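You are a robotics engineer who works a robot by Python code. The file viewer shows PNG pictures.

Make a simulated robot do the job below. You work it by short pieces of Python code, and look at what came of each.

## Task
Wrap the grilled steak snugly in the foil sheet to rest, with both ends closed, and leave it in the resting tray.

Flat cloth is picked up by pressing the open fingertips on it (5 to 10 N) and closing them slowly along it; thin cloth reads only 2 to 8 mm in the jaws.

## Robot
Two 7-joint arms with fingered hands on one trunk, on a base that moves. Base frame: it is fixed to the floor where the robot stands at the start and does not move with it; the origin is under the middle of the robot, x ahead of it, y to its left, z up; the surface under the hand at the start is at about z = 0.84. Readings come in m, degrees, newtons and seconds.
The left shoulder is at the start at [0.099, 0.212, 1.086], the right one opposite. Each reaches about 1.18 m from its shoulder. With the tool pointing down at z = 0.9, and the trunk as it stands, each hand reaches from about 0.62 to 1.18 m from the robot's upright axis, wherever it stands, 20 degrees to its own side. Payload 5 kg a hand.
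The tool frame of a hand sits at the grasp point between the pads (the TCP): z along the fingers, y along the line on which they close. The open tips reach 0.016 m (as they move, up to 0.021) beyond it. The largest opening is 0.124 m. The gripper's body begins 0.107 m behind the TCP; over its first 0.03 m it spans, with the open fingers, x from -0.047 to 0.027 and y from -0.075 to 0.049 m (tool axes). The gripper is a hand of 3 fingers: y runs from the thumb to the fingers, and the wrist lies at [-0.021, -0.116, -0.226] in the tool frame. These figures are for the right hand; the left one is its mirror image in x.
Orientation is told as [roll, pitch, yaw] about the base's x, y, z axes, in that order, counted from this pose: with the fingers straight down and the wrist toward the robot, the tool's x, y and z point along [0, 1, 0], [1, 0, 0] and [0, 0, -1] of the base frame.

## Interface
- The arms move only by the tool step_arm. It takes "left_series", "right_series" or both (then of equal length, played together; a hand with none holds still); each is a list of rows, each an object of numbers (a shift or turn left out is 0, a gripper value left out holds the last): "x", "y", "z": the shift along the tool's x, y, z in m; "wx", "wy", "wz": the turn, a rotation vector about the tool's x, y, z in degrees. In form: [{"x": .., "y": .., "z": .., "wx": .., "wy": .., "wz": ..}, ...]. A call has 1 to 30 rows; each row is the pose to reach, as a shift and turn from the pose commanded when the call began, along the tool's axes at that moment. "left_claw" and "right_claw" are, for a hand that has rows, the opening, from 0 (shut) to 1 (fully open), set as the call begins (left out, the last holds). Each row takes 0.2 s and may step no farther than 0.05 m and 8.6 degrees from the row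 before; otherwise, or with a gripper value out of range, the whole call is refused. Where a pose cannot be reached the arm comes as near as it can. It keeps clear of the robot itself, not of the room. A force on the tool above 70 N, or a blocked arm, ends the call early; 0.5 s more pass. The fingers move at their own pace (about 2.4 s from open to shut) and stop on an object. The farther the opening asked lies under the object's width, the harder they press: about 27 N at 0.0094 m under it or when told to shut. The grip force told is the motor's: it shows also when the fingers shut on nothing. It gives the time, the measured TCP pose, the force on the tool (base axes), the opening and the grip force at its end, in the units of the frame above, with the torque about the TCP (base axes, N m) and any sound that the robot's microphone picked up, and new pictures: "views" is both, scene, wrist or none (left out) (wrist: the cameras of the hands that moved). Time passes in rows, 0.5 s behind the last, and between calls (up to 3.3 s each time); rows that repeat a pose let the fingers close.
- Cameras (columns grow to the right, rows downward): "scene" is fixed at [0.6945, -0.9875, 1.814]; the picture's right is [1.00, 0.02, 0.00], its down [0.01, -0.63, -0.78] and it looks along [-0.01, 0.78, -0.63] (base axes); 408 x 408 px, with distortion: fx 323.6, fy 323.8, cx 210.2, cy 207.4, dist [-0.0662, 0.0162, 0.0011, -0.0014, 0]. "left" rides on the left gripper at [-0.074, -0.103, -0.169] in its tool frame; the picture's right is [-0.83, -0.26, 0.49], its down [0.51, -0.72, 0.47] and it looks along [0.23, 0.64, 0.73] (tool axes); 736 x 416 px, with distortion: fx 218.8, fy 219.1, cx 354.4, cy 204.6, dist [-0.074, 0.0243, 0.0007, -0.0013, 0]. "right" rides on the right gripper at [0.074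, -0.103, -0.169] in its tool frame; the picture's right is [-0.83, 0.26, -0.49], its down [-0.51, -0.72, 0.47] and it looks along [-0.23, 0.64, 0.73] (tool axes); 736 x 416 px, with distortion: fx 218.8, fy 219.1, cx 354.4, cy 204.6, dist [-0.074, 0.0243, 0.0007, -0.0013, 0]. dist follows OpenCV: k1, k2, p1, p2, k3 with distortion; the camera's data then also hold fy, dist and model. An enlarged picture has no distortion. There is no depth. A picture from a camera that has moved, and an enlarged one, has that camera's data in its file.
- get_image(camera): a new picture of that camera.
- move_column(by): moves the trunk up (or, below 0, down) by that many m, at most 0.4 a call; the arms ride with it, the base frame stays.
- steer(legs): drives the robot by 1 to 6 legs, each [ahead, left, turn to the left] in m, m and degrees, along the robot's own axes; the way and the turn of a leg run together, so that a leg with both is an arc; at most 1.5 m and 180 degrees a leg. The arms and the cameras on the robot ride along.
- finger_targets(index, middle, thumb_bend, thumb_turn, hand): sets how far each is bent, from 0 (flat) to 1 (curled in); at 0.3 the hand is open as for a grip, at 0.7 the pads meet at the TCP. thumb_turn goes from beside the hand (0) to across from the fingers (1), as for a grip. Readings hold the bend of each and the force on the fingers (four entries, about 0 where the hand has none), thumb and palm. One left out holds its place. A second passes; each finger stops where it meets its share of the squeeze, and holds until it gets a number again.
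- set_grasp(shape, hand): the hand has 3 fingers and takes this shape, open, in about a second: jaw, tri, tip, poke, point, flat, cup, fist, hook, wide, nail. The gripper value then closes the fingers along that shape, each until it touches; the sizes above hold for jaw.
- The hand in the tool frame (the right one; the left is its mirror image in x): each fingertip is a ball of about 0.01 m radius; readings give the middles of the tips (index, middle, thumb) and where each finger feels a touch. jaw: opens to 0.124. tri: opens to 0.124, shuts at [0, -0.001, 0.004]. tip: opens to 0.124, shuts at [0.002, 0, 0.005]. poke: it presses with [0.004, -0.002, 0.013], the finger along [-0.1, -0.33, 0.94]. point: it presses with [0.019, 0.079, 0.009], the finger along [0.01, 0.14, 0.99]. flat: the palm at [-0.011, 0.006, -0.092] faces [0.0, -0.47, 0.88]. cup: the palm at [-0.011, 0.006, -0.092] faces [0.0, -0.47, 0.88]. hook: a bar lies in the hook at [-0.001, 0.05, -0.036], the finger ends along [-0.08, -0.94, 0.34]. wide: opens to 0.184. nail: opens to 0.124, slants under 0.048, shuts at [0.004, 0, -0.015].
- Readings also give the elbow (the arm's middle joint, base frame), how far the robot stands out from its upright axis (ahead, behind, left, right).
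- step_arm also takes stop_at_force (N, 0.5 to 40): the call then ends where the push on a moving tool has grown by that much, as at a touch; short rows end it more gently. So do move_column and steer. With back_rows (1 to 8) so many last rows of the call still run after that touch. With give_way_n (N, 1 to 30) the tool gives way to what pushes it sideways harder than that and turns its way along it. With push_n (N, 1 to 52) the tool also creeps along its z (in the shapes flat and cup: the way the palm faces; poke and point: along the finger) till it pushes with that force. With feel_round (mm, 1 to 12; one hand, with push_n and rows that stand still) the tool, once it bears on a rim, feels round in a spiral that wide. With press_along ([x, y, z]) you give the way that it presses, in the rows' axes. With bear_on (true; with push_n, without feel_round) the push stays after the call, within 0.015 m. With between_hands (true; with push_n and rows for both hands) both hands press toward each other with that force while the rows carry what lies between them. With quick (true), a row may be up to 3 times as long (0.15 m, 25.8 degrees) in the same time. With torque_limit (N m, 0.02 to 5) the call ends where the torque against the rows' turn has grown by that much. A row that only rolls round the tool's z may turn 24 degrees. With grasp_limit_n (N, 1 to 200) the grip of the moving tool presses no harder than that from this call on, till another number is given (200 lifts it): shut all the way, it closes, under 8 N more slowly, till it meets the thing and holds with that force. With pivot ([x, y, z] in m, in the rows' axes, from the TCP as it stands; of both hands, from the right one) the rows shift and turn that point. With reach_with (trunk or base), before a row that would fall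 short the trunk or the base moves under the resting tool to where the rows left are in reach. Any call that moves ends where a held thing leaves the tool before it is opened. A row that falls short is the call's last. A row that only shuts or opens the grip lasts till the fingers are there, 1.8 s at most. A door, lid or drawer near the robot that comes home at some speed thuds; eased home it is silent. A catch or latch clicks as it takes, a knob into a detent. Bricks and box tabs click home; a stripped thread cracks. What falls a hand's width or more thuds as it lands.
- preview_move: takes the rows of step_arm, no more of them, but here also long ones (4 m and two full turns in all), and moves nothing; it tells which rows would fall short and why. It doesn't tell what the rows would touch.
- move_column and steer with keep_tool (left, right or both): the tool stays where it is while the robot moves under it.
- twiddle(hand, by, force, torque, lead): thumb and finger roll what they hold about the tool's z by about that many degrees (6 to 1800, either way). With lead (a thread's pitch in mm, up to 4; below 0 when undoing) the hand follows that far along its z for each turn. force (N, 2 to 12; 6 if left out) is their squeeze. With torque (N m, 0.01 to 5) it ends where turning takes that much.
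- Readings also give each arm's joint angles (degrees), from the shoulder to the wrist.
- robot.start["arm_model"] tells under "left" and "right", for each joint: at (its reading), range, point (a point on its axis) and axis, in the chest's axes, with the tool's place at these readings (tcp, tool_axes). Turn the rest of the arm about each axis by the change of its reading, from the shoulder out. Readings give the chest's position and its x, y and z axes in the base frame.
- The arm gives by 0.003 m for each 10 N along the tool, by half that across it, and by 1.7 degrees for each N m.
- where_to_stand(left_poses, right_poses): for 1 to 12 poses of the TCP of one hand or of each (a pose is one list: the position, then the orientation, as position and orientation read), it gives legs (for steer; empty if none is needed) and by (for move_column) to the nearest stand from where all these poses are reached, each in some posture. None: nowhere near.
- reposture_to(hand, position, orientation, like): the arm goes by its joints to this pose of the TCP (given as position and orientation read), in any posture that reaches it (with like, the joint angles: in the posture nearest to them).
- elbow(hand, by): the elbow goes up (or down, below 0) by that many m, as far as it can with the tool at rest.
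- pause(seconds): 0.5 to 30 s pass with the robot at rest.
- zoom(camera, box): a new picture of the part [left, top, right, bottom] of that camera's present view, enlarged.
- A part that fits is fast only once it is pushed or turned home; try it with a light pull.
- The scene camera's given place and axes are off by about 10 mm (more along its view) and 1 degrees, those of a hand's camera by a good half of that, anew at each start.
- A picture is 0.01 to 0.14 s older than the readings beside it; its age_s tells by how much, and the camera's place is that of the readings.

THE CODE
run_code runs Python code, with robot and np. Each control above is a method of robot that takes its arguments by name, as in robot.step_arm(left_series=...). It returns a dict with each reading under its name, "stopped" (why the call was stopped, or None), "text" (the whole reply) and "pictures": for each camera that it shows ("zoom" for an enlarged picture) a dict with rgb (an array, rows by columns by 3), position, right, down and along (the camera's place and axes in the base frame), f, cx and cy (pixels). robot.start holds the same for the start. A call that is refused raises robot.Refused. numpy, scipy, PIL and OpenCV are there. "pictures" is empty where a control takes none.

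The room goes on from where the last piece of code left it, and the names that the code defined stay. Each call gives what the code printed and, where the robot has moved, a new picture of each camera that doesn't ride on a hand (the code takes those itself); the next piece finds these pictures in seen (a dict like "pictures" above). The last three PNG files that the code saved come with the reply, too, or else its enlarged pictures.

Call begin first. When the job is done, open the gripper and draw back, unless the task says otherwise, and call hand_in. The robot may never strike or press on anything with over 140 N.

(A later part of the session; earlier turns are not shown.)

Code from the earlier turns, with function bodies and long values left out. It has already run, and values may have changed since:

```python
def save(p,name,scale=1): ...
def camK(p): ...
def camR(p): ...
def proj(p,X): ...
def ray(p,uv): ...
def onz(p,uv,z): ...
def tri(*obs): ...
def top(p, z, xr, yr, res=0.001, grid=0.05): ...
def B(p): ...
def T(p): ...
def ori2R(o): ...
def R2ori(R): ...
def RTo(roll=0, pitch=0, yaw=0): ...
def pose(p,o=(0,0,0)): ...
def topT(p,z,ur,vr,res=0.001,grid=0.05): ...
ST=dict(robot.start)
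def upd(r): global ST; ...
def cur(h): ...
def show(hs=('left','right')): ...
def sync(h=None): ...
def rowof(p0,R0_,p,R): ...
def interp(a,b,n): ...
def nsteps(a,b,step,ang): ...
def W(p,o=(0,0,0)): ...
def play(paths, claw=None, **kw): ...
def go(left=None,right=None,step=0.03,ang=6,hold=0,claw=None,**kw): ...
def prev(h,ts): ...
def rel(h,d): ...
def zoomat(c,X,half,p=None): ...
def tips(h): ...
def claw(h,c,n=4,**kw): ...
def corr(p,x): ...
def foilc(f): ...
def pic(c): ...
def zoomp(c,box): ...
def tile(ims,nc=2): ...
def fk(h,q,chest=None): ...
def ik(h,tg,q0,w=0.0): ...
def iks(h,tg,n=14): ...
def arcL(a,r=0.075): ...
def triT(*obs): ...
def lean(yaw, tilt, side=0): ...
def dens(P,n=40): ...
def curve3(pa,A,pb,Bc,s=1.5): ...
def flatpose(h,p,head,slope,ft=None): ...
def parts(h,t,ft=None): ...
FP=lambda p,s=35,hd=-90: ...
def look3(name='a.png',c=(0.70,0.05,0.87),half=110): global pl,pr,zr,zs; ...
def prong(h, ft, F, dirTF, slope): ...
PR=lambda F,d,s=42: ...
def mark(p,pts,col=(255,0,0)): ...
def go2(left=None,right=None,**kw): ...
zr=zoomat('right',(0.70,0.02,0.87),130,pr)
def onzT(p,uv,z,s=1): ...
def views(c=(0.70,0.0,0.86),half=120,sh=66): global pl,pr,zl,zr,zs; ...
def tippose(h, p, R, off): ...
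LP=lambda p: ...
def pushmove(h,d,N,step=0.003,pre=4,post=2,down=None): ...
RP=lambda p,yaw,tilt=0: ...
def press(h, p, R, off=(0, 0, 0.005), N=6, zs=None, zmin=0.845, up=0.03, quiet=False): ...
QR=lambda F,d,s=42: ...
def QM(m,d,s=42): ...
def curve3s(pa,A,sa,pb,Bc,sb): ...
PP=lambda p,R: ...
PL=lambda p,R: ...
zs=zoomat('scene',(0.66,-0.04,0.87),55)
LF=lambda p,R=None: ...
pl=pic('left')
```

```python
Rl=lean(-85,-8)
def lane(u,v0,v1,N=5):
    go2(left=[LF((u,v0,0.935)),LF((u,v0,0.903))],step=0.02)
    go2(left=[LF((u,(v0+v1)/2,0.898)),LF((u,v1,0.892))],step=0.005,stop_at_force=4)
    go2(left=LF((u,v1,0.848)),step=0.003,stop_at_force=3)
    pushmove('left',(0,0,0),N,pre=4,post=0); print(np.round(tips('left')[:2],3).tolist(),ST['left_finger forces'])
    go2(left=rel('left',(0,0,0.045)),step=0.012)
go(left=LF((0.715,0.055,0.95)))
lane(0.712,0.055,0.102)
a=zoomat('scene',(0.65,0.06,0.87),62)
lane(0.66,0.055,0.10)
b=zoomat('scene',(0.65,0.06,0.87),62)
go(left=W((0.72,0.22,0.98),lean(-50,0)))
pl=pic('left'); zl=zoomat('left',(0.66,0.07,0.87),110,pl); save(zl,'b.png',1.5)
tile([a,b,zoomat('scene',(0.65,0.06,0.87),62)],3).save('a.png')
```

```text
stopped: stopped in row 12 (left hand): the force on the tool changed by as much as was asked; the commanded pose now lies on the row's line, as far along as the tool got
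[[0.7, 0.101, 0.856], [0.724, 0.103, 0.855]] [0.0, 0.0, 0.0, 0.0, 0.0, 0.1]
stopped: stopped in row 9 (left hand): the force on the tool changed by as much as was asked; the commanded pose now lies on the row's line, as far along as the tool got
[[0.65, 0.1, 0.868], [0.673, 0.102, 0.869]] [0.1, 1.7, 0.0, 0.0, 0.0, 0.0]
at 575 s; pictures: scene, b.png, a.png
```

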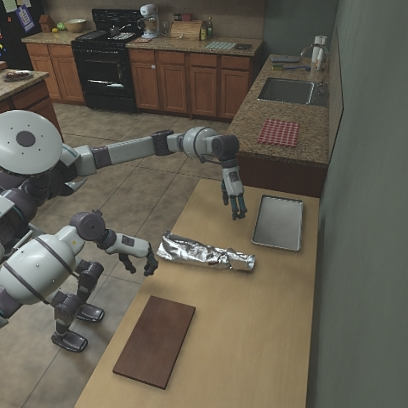

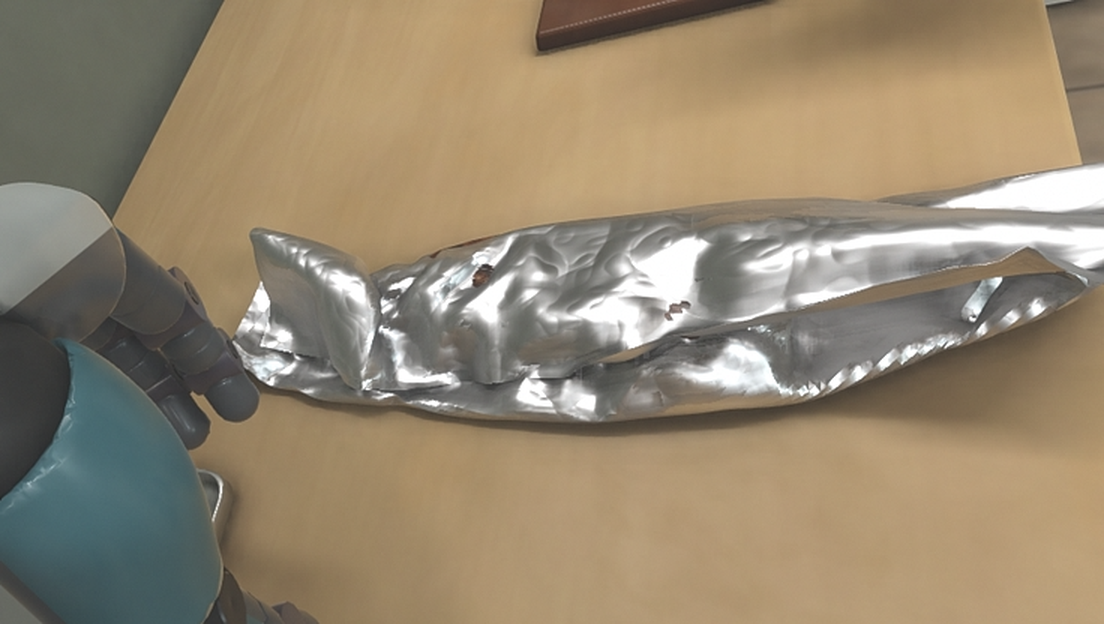

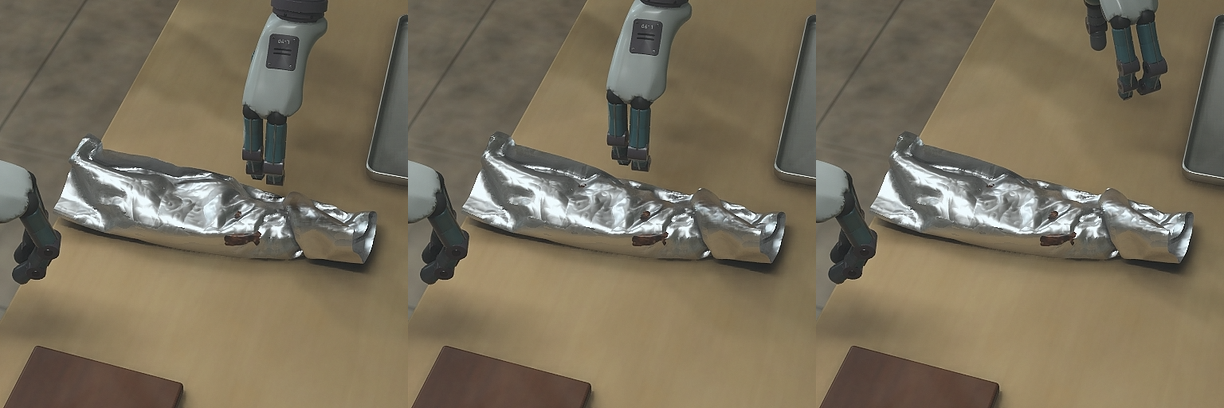

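```python
go(right=[W((0.62,-0.15,0.95),lean(35,10)),W((0.76,-0.075,0.90),lean(55,15))])
pr=pic('right'); zr=zoomat('right',(0.70,0.03,0.868),50,pr); save(zr,'a.png',1.5)
save(zoomat('left',(0.68,0.05,0.87),45,pl),'b.png',1.5)
save(pr,'c.png',1.5)
```

```text
at 578 s; pictures: scene, a.png, b.png, c.png
```

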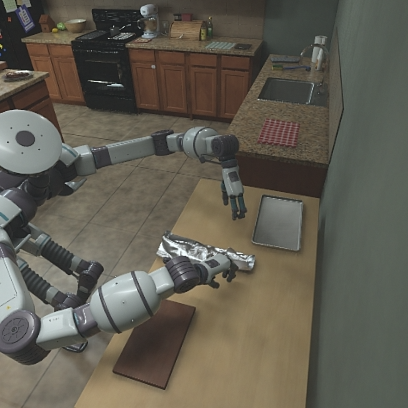

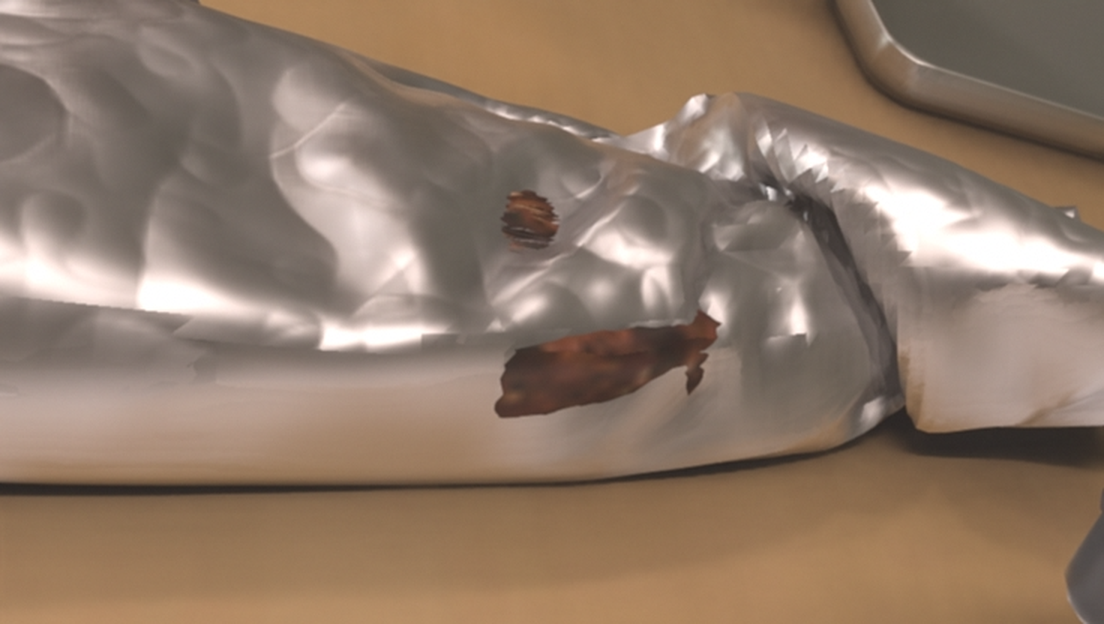

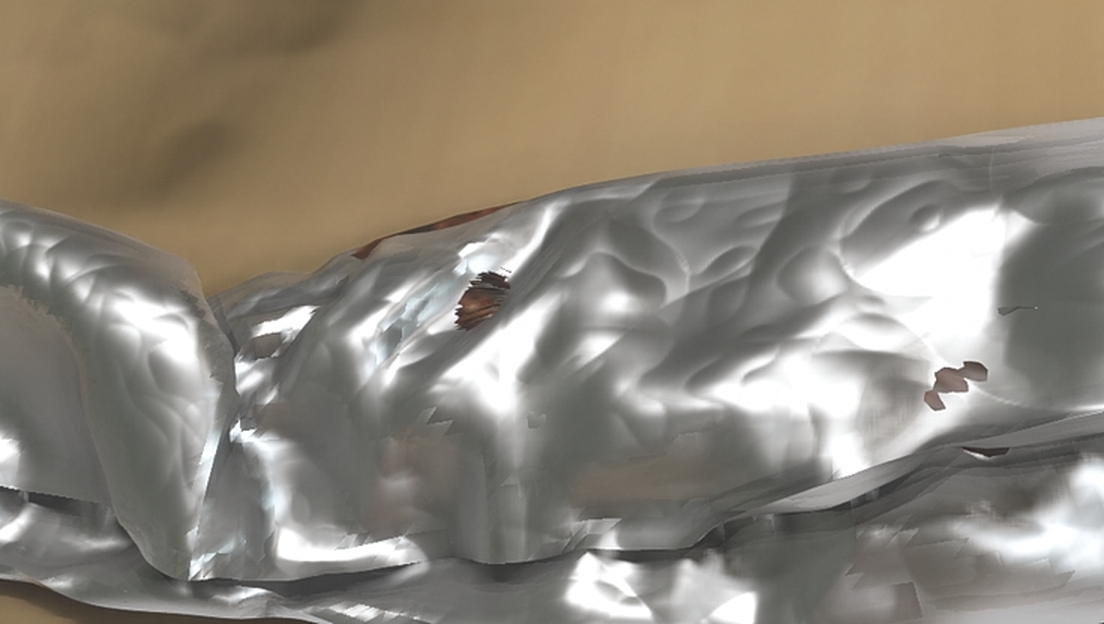

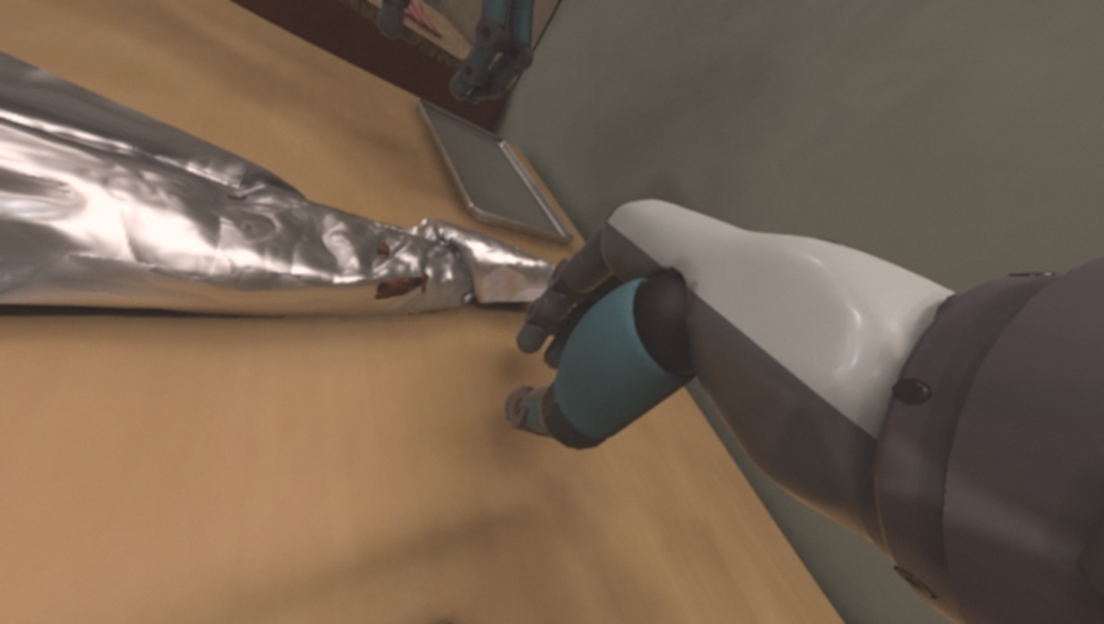

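```python
go(right=[W((0.70,-0.14,0.96),lean(40,5)),W((0.54,-0.14,0.97),lean(25,0))])
def topview(c=(0.65,0.05),z=0.87,ur=(0.42,0.90),vr=(-0.06,0.18),name='a.png',res=0.0005):
    global pl
    go(left=W((c[0]+0.07,c[1]+0.05,1.0),lean(-25,-15)))
    pl=pic('left'); I=topT(pl,z,ur,vr,res); I.save(name); return I
topview()
views(c=(0.58,0.05,0.87),half=90,sh=62); topT(pl,0.87,(0.42,0.90),(-0.06,0.18),0.0005).save('a.png')
```

```text
at 583 s; pictures: scene, b.png, c.png, a.png
```

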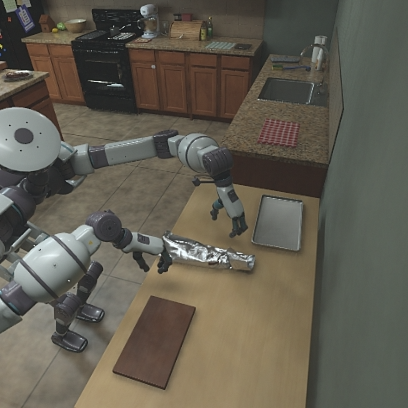

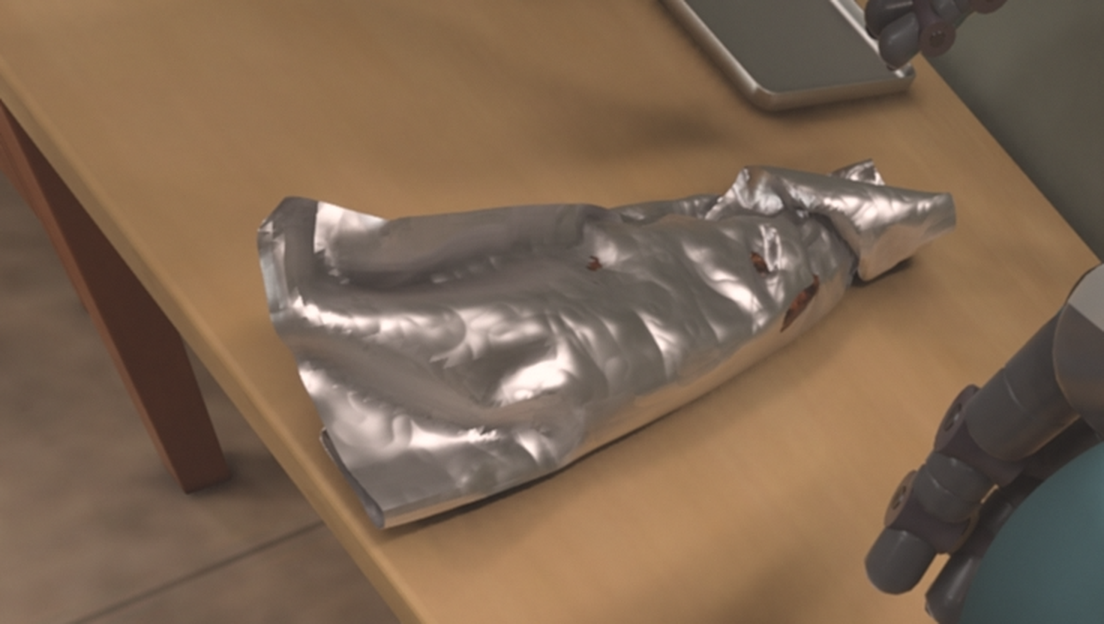

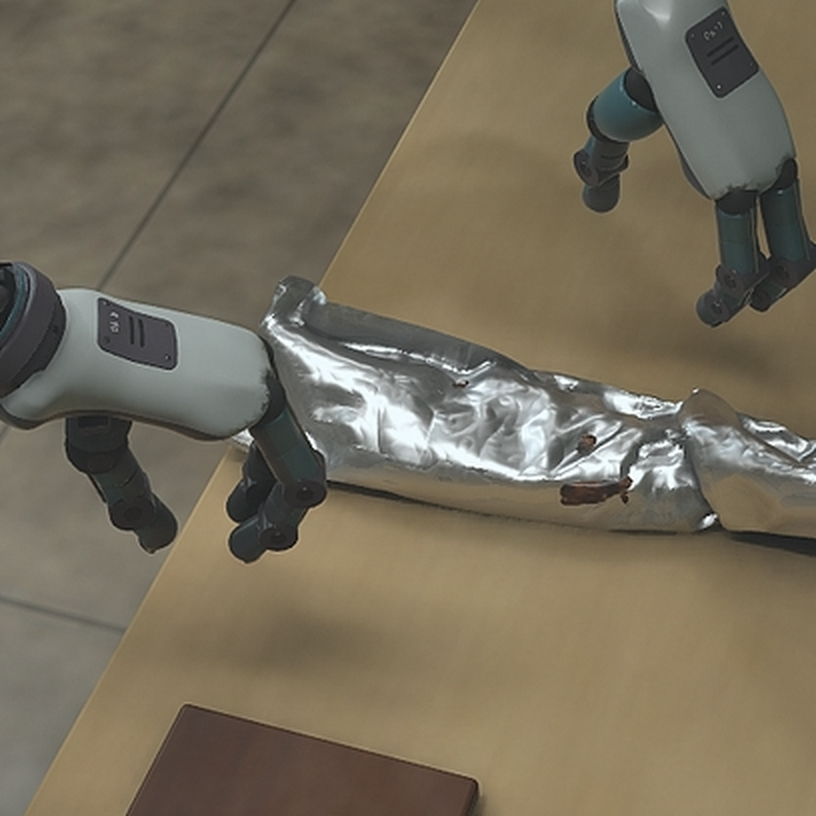

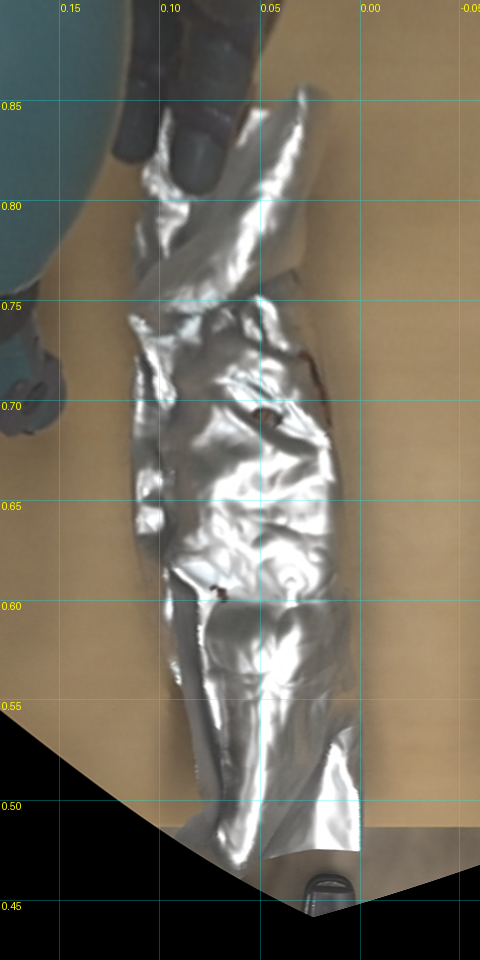

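```python
go(right=W((0.56,-0.20,0.97),lean(30,0)))
go(left=LF((0.595,0.05,0.96)))
lane(0.592,0.05,0.083,N=4)
a=zoomat('scene',(0.62,0.06,0.87),62)
go2(left=[LF((0.51,0.025,0.95)),LF((0.51,0.025,0.915))],step=0.02)
go2(left=[LF((0.51,0.05,0.908)),LF((0.51,0.07,0.895)),LF((0.51,0.072,0.875))],step=0.005,stop_at_force=4)
b=zoomat('scene',(0.62,0.06,0.87),62)
pr=pic('right'); c=zoomat('right',(0.55,0.05,0.87),80,pr)
tile([a,b],2).save('a.png'); save(c,'b.png',1.3)
```

```text
stopped: stopped in row 5 (left hand): the force on the tool changed by as much as was asked; the commanded pose now lies on the row's line, as far along as the tool got
[[0.58, 0.084, 0.882], [0.604, 0.085, 0.882]] [2.3, 0.0, 0.1, 0.0, 0.0, 0.1]
at 603 s; pictures: scene, a.png, b.png
```

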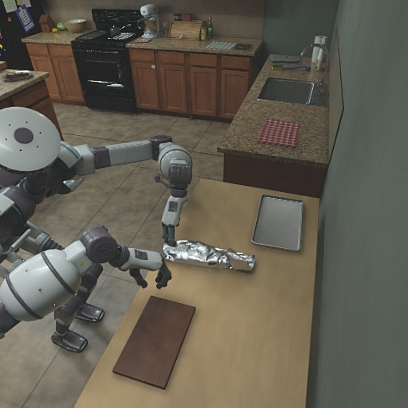

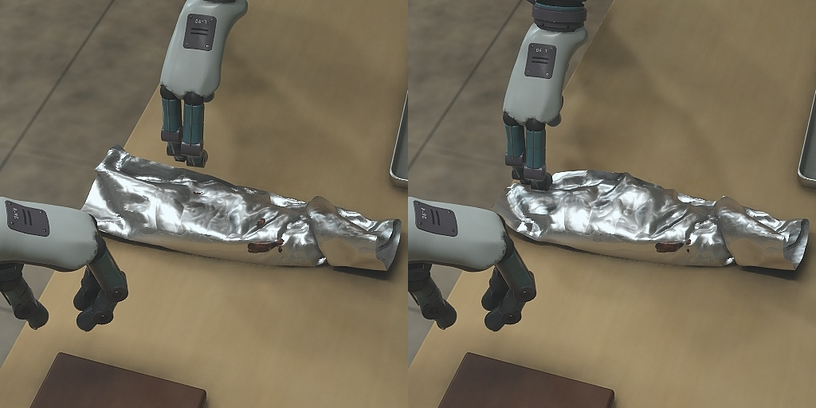

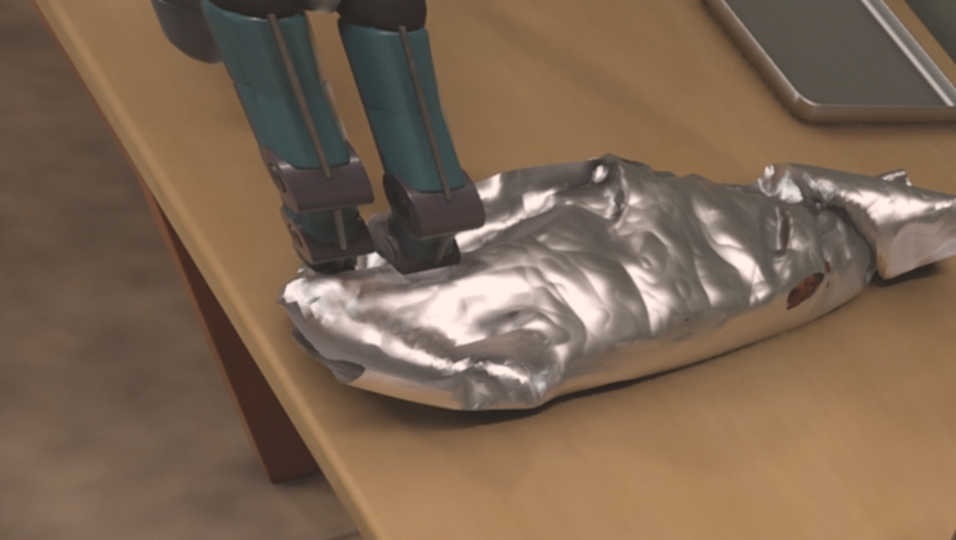

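```python
go2(left=LF((0.51,0.068,0.845)),step=0.003,stop_at_force=3)
pushmove('left',(0,0,0),7,pre=5,post=0); print(np.round(tips('left')[:2],3).tolist())
go2(left=rel('left',(0,0,0.06)),step=0.012)
go(left=W((0.62,0.20,0.97),lean(-50,0)),right=W((0.46,-0.08,0.95),lean(10,5)))
views(c=(0.60,0.06,0.87),half=100,sh=62)
```

```text
stopped: stopped in row 10 (left hand): the force on the tool changed by as much as was asked; the commanded pose now lies on the row's line, as far along as the tool got
[[0.501, 0.067, 0.852], [0.525, 0.069, 0.852]]
at 610 s; pictures: scene, a.png, b.png, c.png
```

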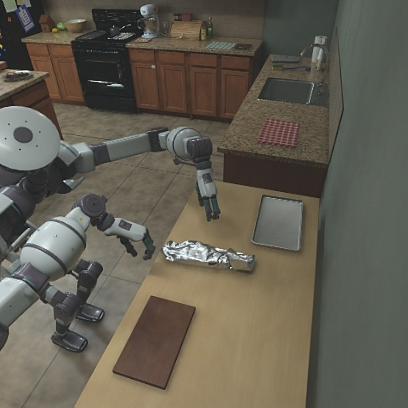

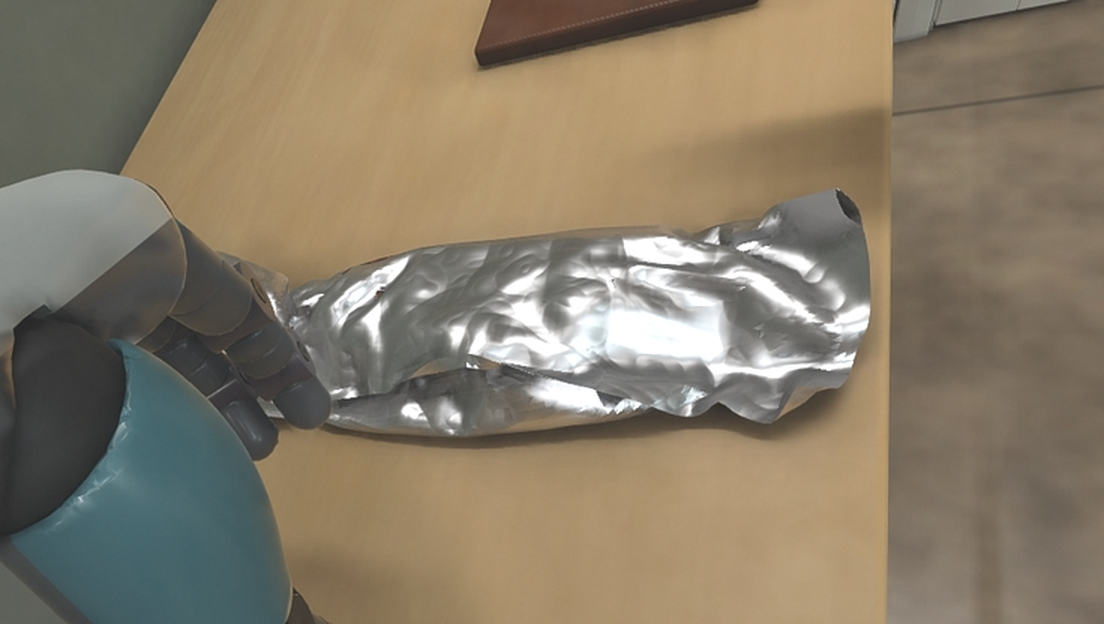

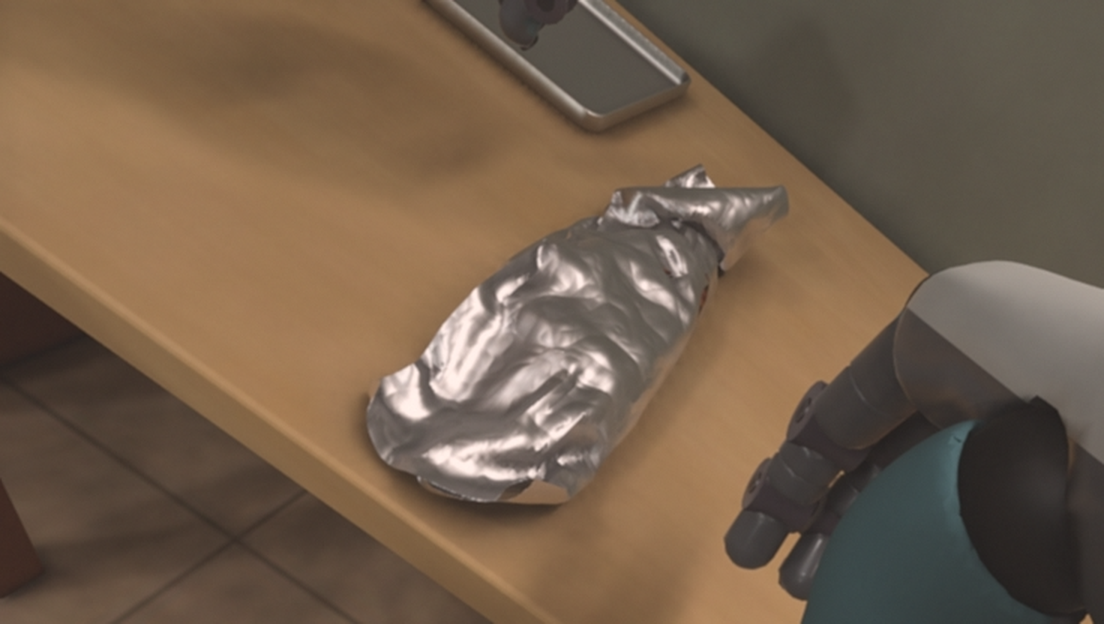

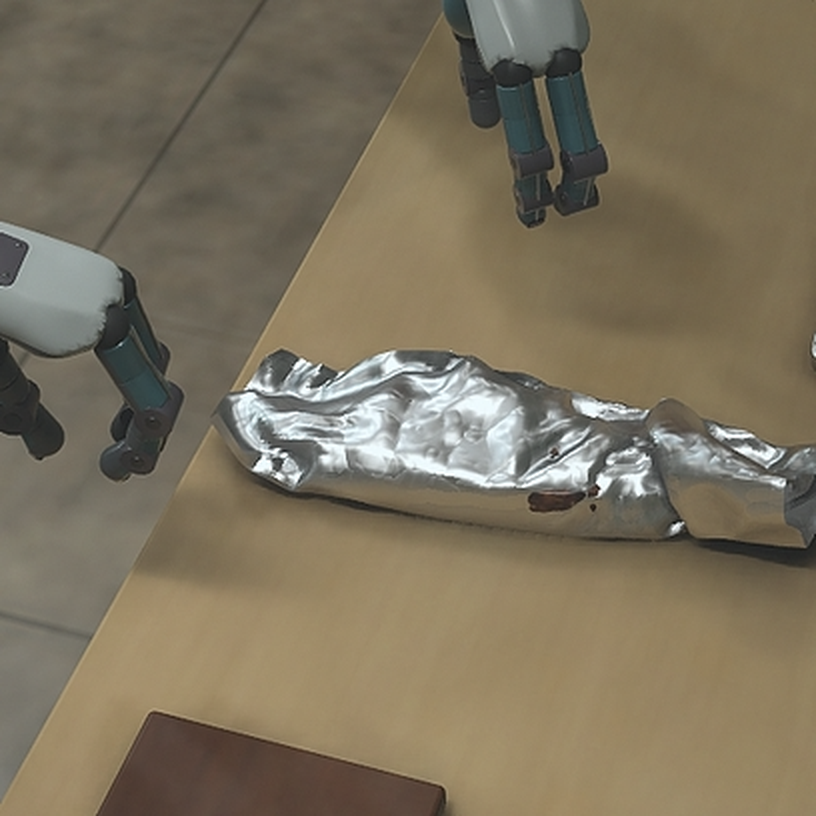

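```python
zl0,zr0,zs0=zl,zr,zs
go(right=W((0.46,-0.07,0.90),lean(15,38)))
show('right')
pr=pic('right'); zr=zoomat('right',(0.52,0.055,0.865),60,pr); save(zr,'a.png',1.5); print(T(pr['position']))
go(left=W((0.56,0.21,0.93),lean(-60,20)))
pl=pic('left'); zl=zoomat('left',(0.53,0.06,0.865),75,pl); save(zl,'b.png',1.5)
```

```text
!! off right 0.0372 21.9
time: 611.4
left_position: [0.6501, 0.0294, 0.9674]
left_orientation: [-0.1, 0.6, -65.5]
left_wrist_force: [-0.5, -0.1, 0.2]
left_torque: [0.07, -0.01, 0.04]
left_finger_gap: 0.0746
left_finger_force: 0.1
left_shape: jaw
left_bend: [0.46, 0.46, 0.47, 1.0]
left_finger forces: [0.0, 0.0, 0.0, 0.0, 0.0, 0.0]
left_fingertips: [[-0.0079, 0.0468, 0.0053], [0.0156, 0.0465, 0.0055], [0.0002, -0.0475, 0.00
right T [ 0.4599 -0.0765  0.9366] ori [  0.2 -16.3  11.7] F [0.4 0.5 0.8] gap 0.0245 gf 0.1 ff [0.1, 0.0, 0.0, 0.0, 0.0, 0.1] q [132.0, 54.3, -86.0, 143.8, 45.7, -82.3, 81.5]
[ 0.3002 -0.0379  1.0734]
at 613 s; pictures: scene, a.png, b.png
```

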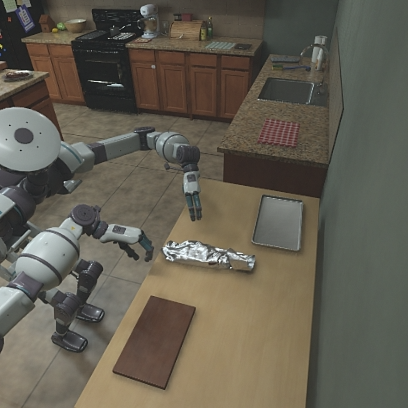

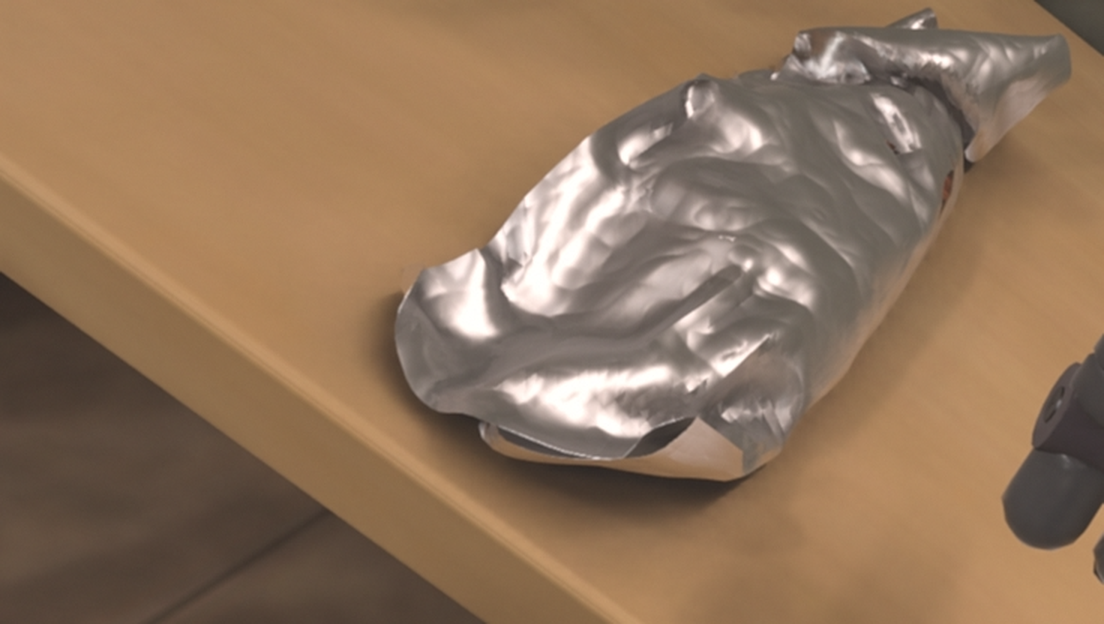

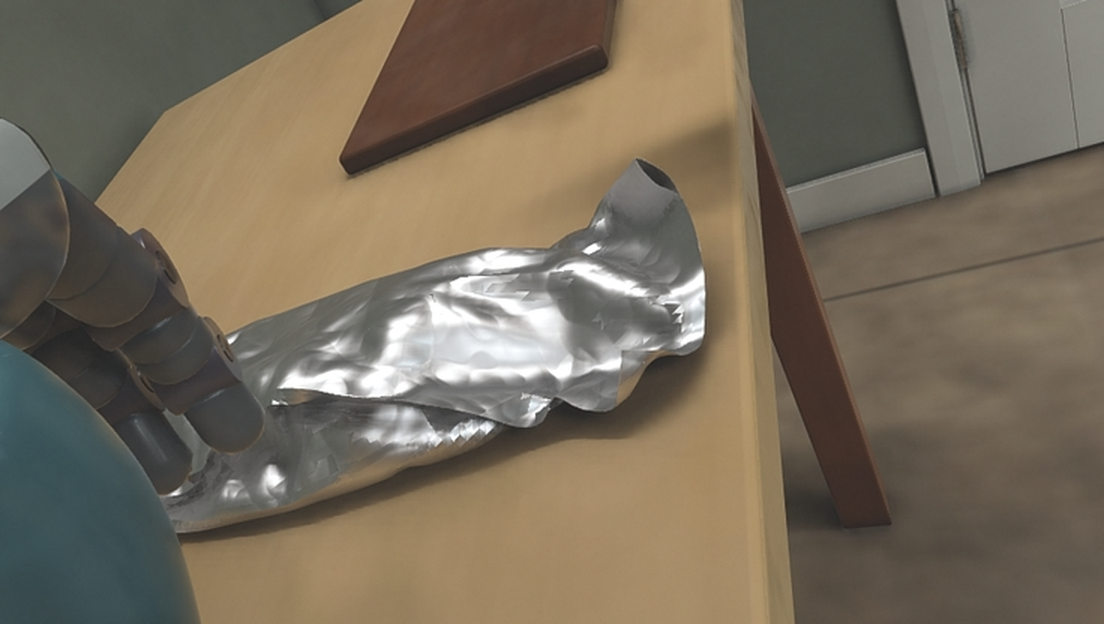

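```python
go(right=[W((0.48,-0.12,0.97),lean(15,5)),W((0.56,-0.22,0.97),lean(30,0))])
Rg=lean(-84,0)
go(left=[W((0.62,0.12,0.97),lean(-75,5)),W((0.637,0.056,0.93),Rg)],claw=1.0,hold=3)
go2(left=W((0.637,0.056,0.861),Rg),step=0.005,stop_at_force=4)
print(tips('left'))
pl=pic('left'); a=zoomat('left',(0.62,0.056,0.86),110,pl)
claw('left',0.0,10,grasp_limit_n=13)
show('left'); print(tips('left'))
pl=pic('left'); b=zoomat('left',(0.62,0.056,0.86),110,pl)
tile([a,b,zoomat('scene',(0.65,0.06,0.87),62)]).save('a.png')
```

```text
[[ 0.6342 -0.0129  0.8509]
 [ 0.6592 -0.0123  0.8506]
 [ 0.628   0.13    0.8551]]
left T [0.6351 0.0573 0.8562] ori [  0.    0.3 -84. ] F [-0.5  1.3  1.4] gap 0.0889 gf 12.9 ff [0.5, 4.0, 0.0, 0.0, 1.9, 0.1] q [114.0, 37.0, -68.3, 90.3, 100.1, -73.1, -35.4]
[[ 0.633  -0.0018  0.8489]
 [ 0.6573  0.0008  0.8509]
 [ 0.6295  0.1027  0.8517]]
at 623 s; pictures: scene, a.png
```

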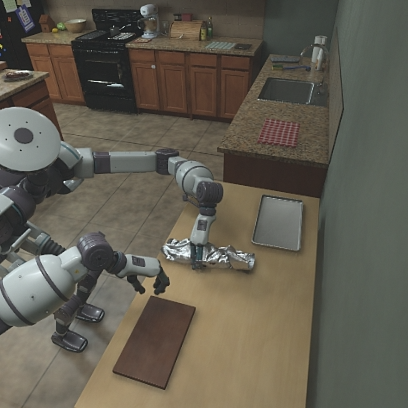

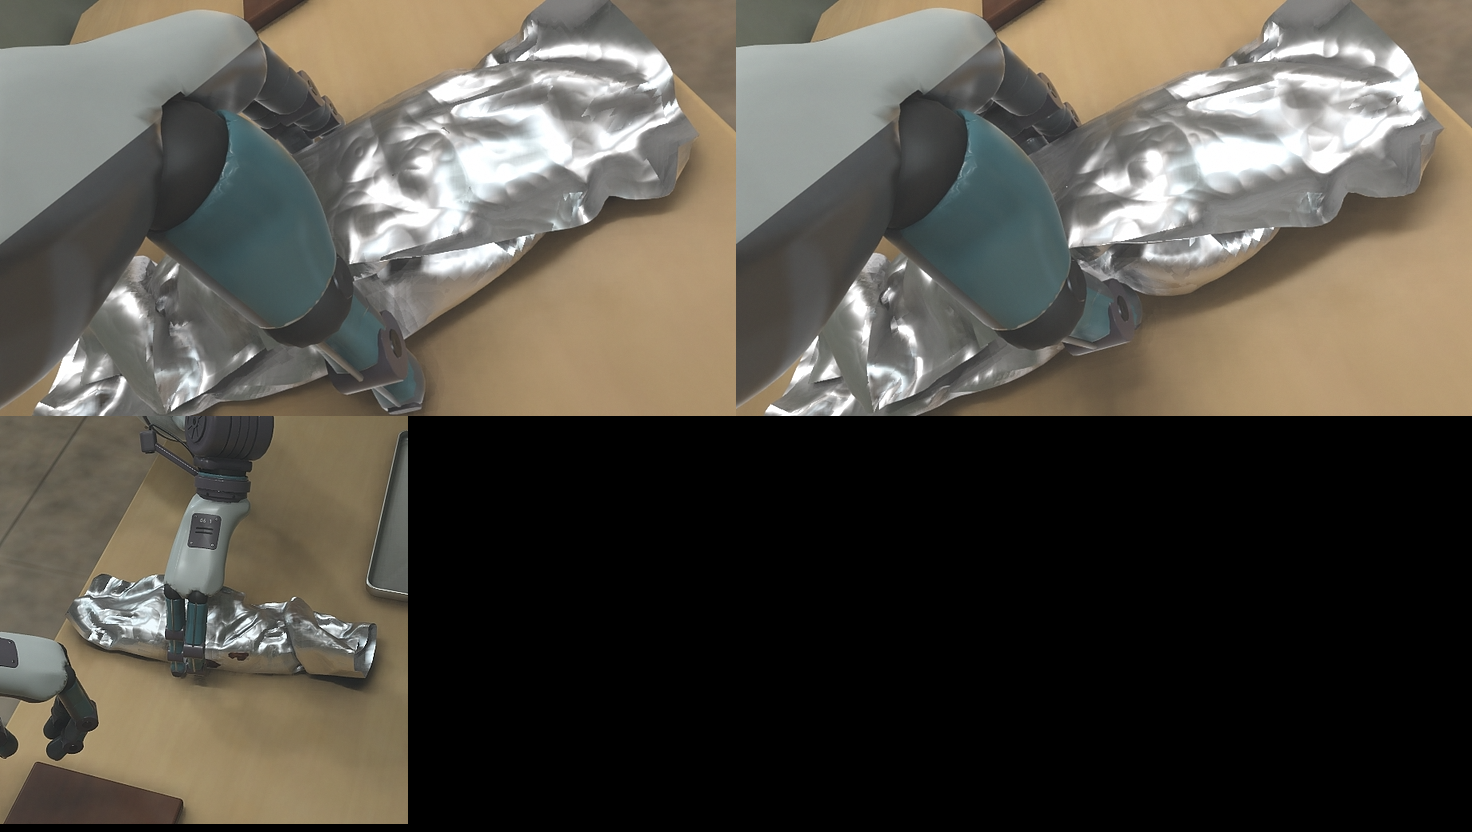

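```python
sync('left')
go2(left=rel('left',(0,0,0.018)),step=0.003,hold=4)
show('left'); print(tips('left'),ST['left_torque'])
pr=pic('right')
tile([zoomat('right',(0.65,0.06,0.87),100,pr),zoomat('scene',(0.65,0.06,0.87),62)]).save('a.png')
```

```text
left T [0.6359 0.057  0.8724] ori [ -0.2   0.8 -84.1] F [ 0.2 -0.1 -3. ] gap 0.09 gf 13.0 ff [0.4, 0.5, 0.0, 0.0, 1.7, 0.1] q [115.2, 36.6, -68.3, 89.8, 100.7, -74.3, -34.9]
[[ 0.6334 -0.0025  0.865 ]
 [ 0.6569  0.0007  0.8666]
 [ 0.6287  0.1005  0.8697]] [0.04, 0.09, -0.03]
at 626 s; pictures: scene, a.png
```

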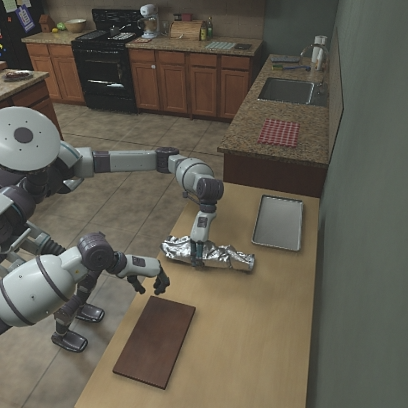

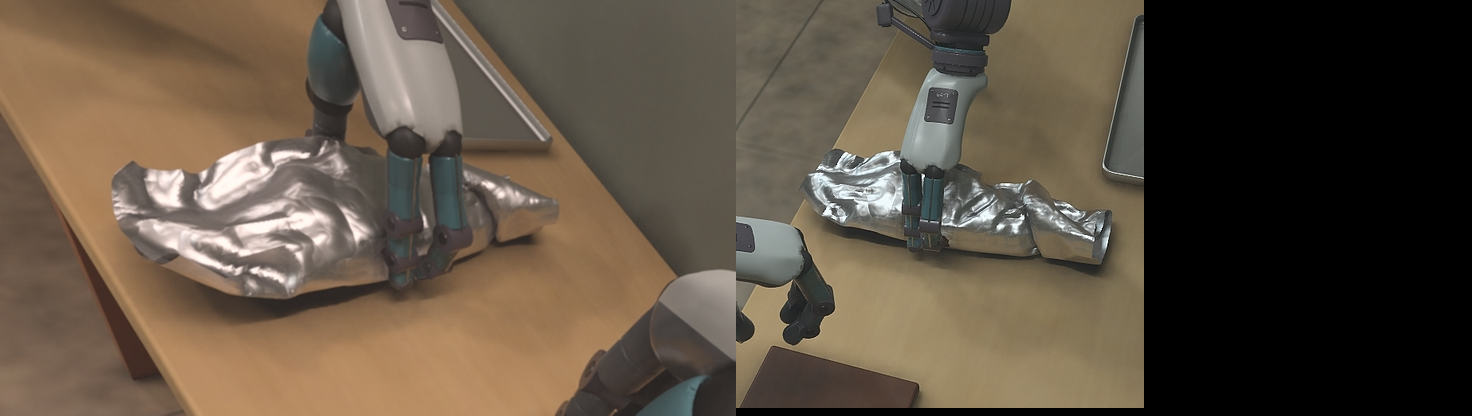

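```python
go(right=W((0.60,-0.27,0.97),lean(30,0)))
go2(left=[W((0.637,0.057,0.882),lean(-84,0)),W((0.64,0.07,0.882),lean(0,0))],step=0.01,ang=4,hold=2)
show('left'); print(ST['left_torque'])
a=zoomat('scene',(0.65,0.08,0.87),62)
go2(left=W((0.64,0.07,0.853),lean(0,0)),step=0.002,stop_at_force=4)
show('left'); print(tips('left'))
claw('left',1.0,5)
go2(left=rel('left',(0,0,0.07)),step=0.01)
go(left=W((0.70,0.20,1.0),lean(-20,-10)),right=W((0.68,-0.12,0.98),lean(45,0)))
views(c=(0.64,0.09,0.87),half=120,sh=55)
```

```text
left T [0.6412 0.0694 0.881 ] ori [ 0.2  0.2 -0.2] F [ 0.   0.3 -2.8] gap 0.09 gf 13.1 ff [0.6, 0.6, 0.0, 0.0, 1.9, 0.1] q [120.4, 38.1, -76.3, 108.9, 53.7, -86.6, 66.8]
[-0.01, 0.06, -0.03]
stopped: stopped in row 11 (left hand): the force on the tool changed by as much as was asked; the commanded pose now lies on the row's line, as far along as the tool got
left T [0.6402 0.0685 0.865 ] ori [ 0.3  0.1 -0.3] F [ 0.4 -0.8  0.2] gap 0.089 gf 12.9 ff [0.5, 0.5, 0.1, 0.0, 1.9, 0.0] q [119.7, 38.3, -77.3, 109.2, 52.5, -85.6, 67.4]
STOPPED stopped in row 11 (left hand): the force on the tool changed by as much as was asked; the commanded pose now lies on the row's line, as far along as the tool got
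[[0.6992 0.0596 0.8583]
 [0.6968 0.0842 0.8598]
 [0.5962 0.0678 0.861 ]]
at 646 s; pictures: scene, a.png, b.png, c.png
```

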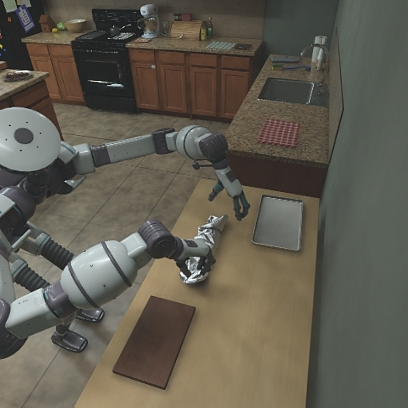

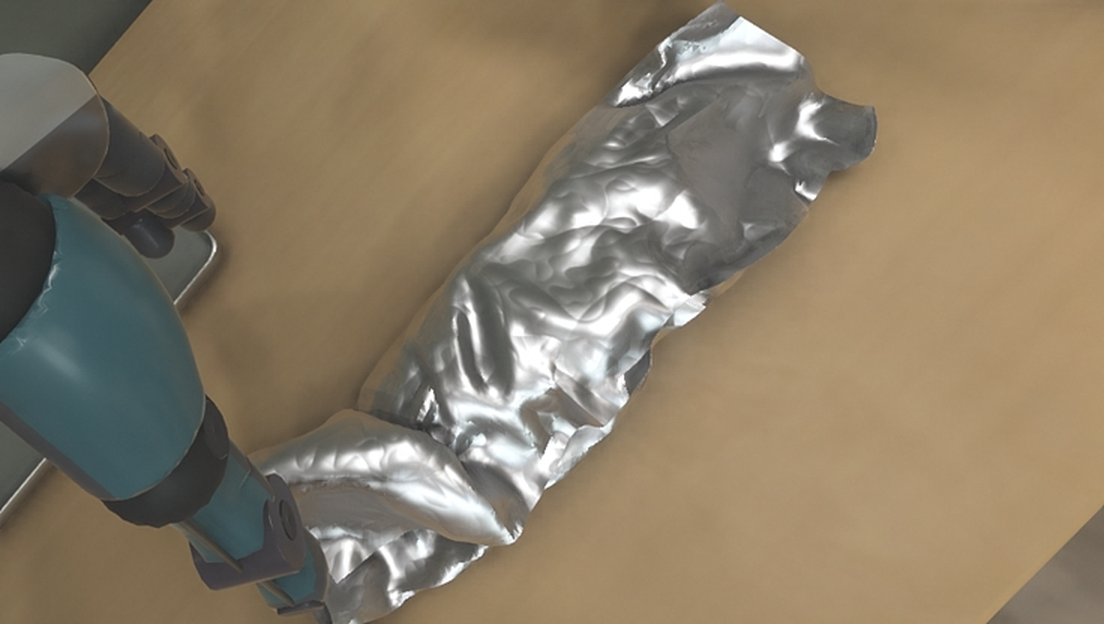

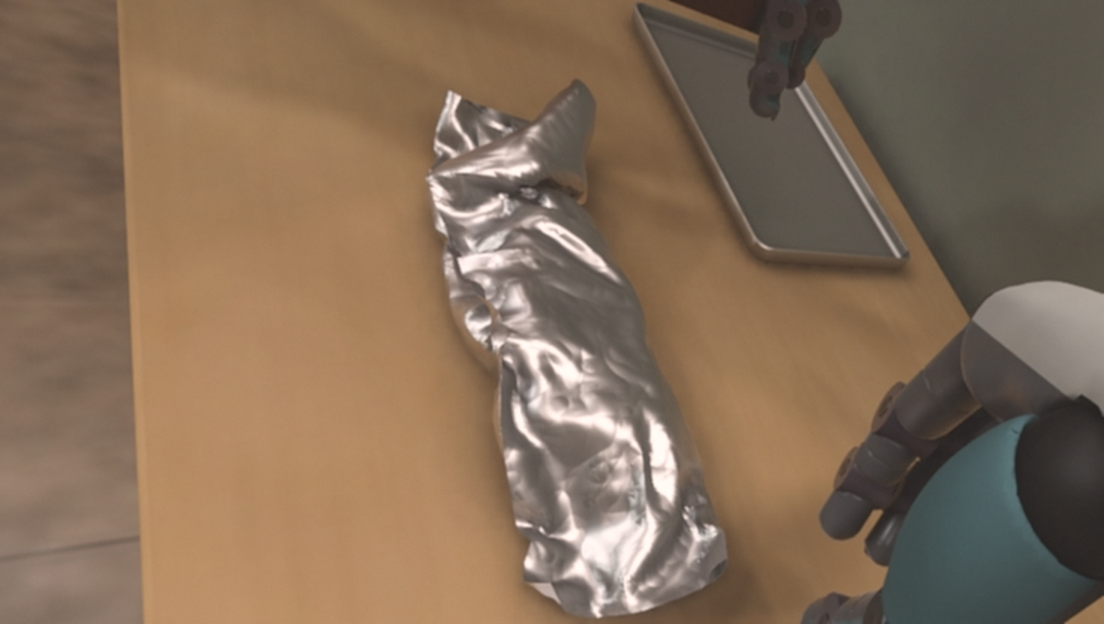

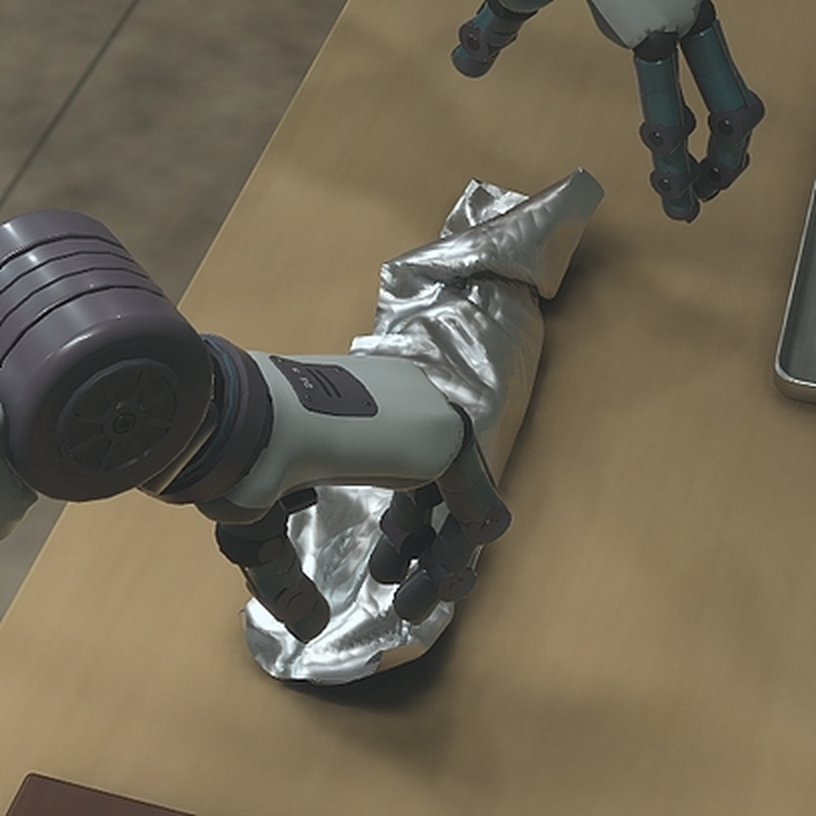

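```python
go(right=W((0.70,-0.15,0.93),lean(75,30)),left=W((0.70,0.06,1.0),lean(-25,-15)))
show()
pr=pic('right'); zr=zoomat('right',(0.645,-0.06,0.865),55,pr); save(zr,'a.png',1.5)
pl=pic('left'); topT(pl,0.865,(0.54,0.76),(-0.12,0.14),0.0003,0.02).save('b.png')
zl=zoomat('left',(0.645,-0.05,0.865),60,pl); save(zl,'c.png',1.5)
```

```text
left T [0.6998 0.0595 0.9991] ori [  0.   15.1 -24.9] F [ 0.1 -0.2  0.7] gap 0.119 gf 0.0 ff [0.0, 0.1, 0.0, 0.1, 0.0, 0.0] q [129.6, 27.8, -71.2, 81.0, 79.1, -90.4, 25.9]
right T [ 0.698  -0.1521  0.9304] ori [ -0.1 -30.1  74.8] F [-0.3  0.1 -0.1] gap 0.0245 gf 0.0 ff [0.0, 0.1, 0.1, 0.1, 0.0, 0.0] q [108.1, 50.0, -60.6, 84.9, 126.6, -56.0, -54.6]
at 649 s; pictures: scene, a.png, b.png, c.png
```

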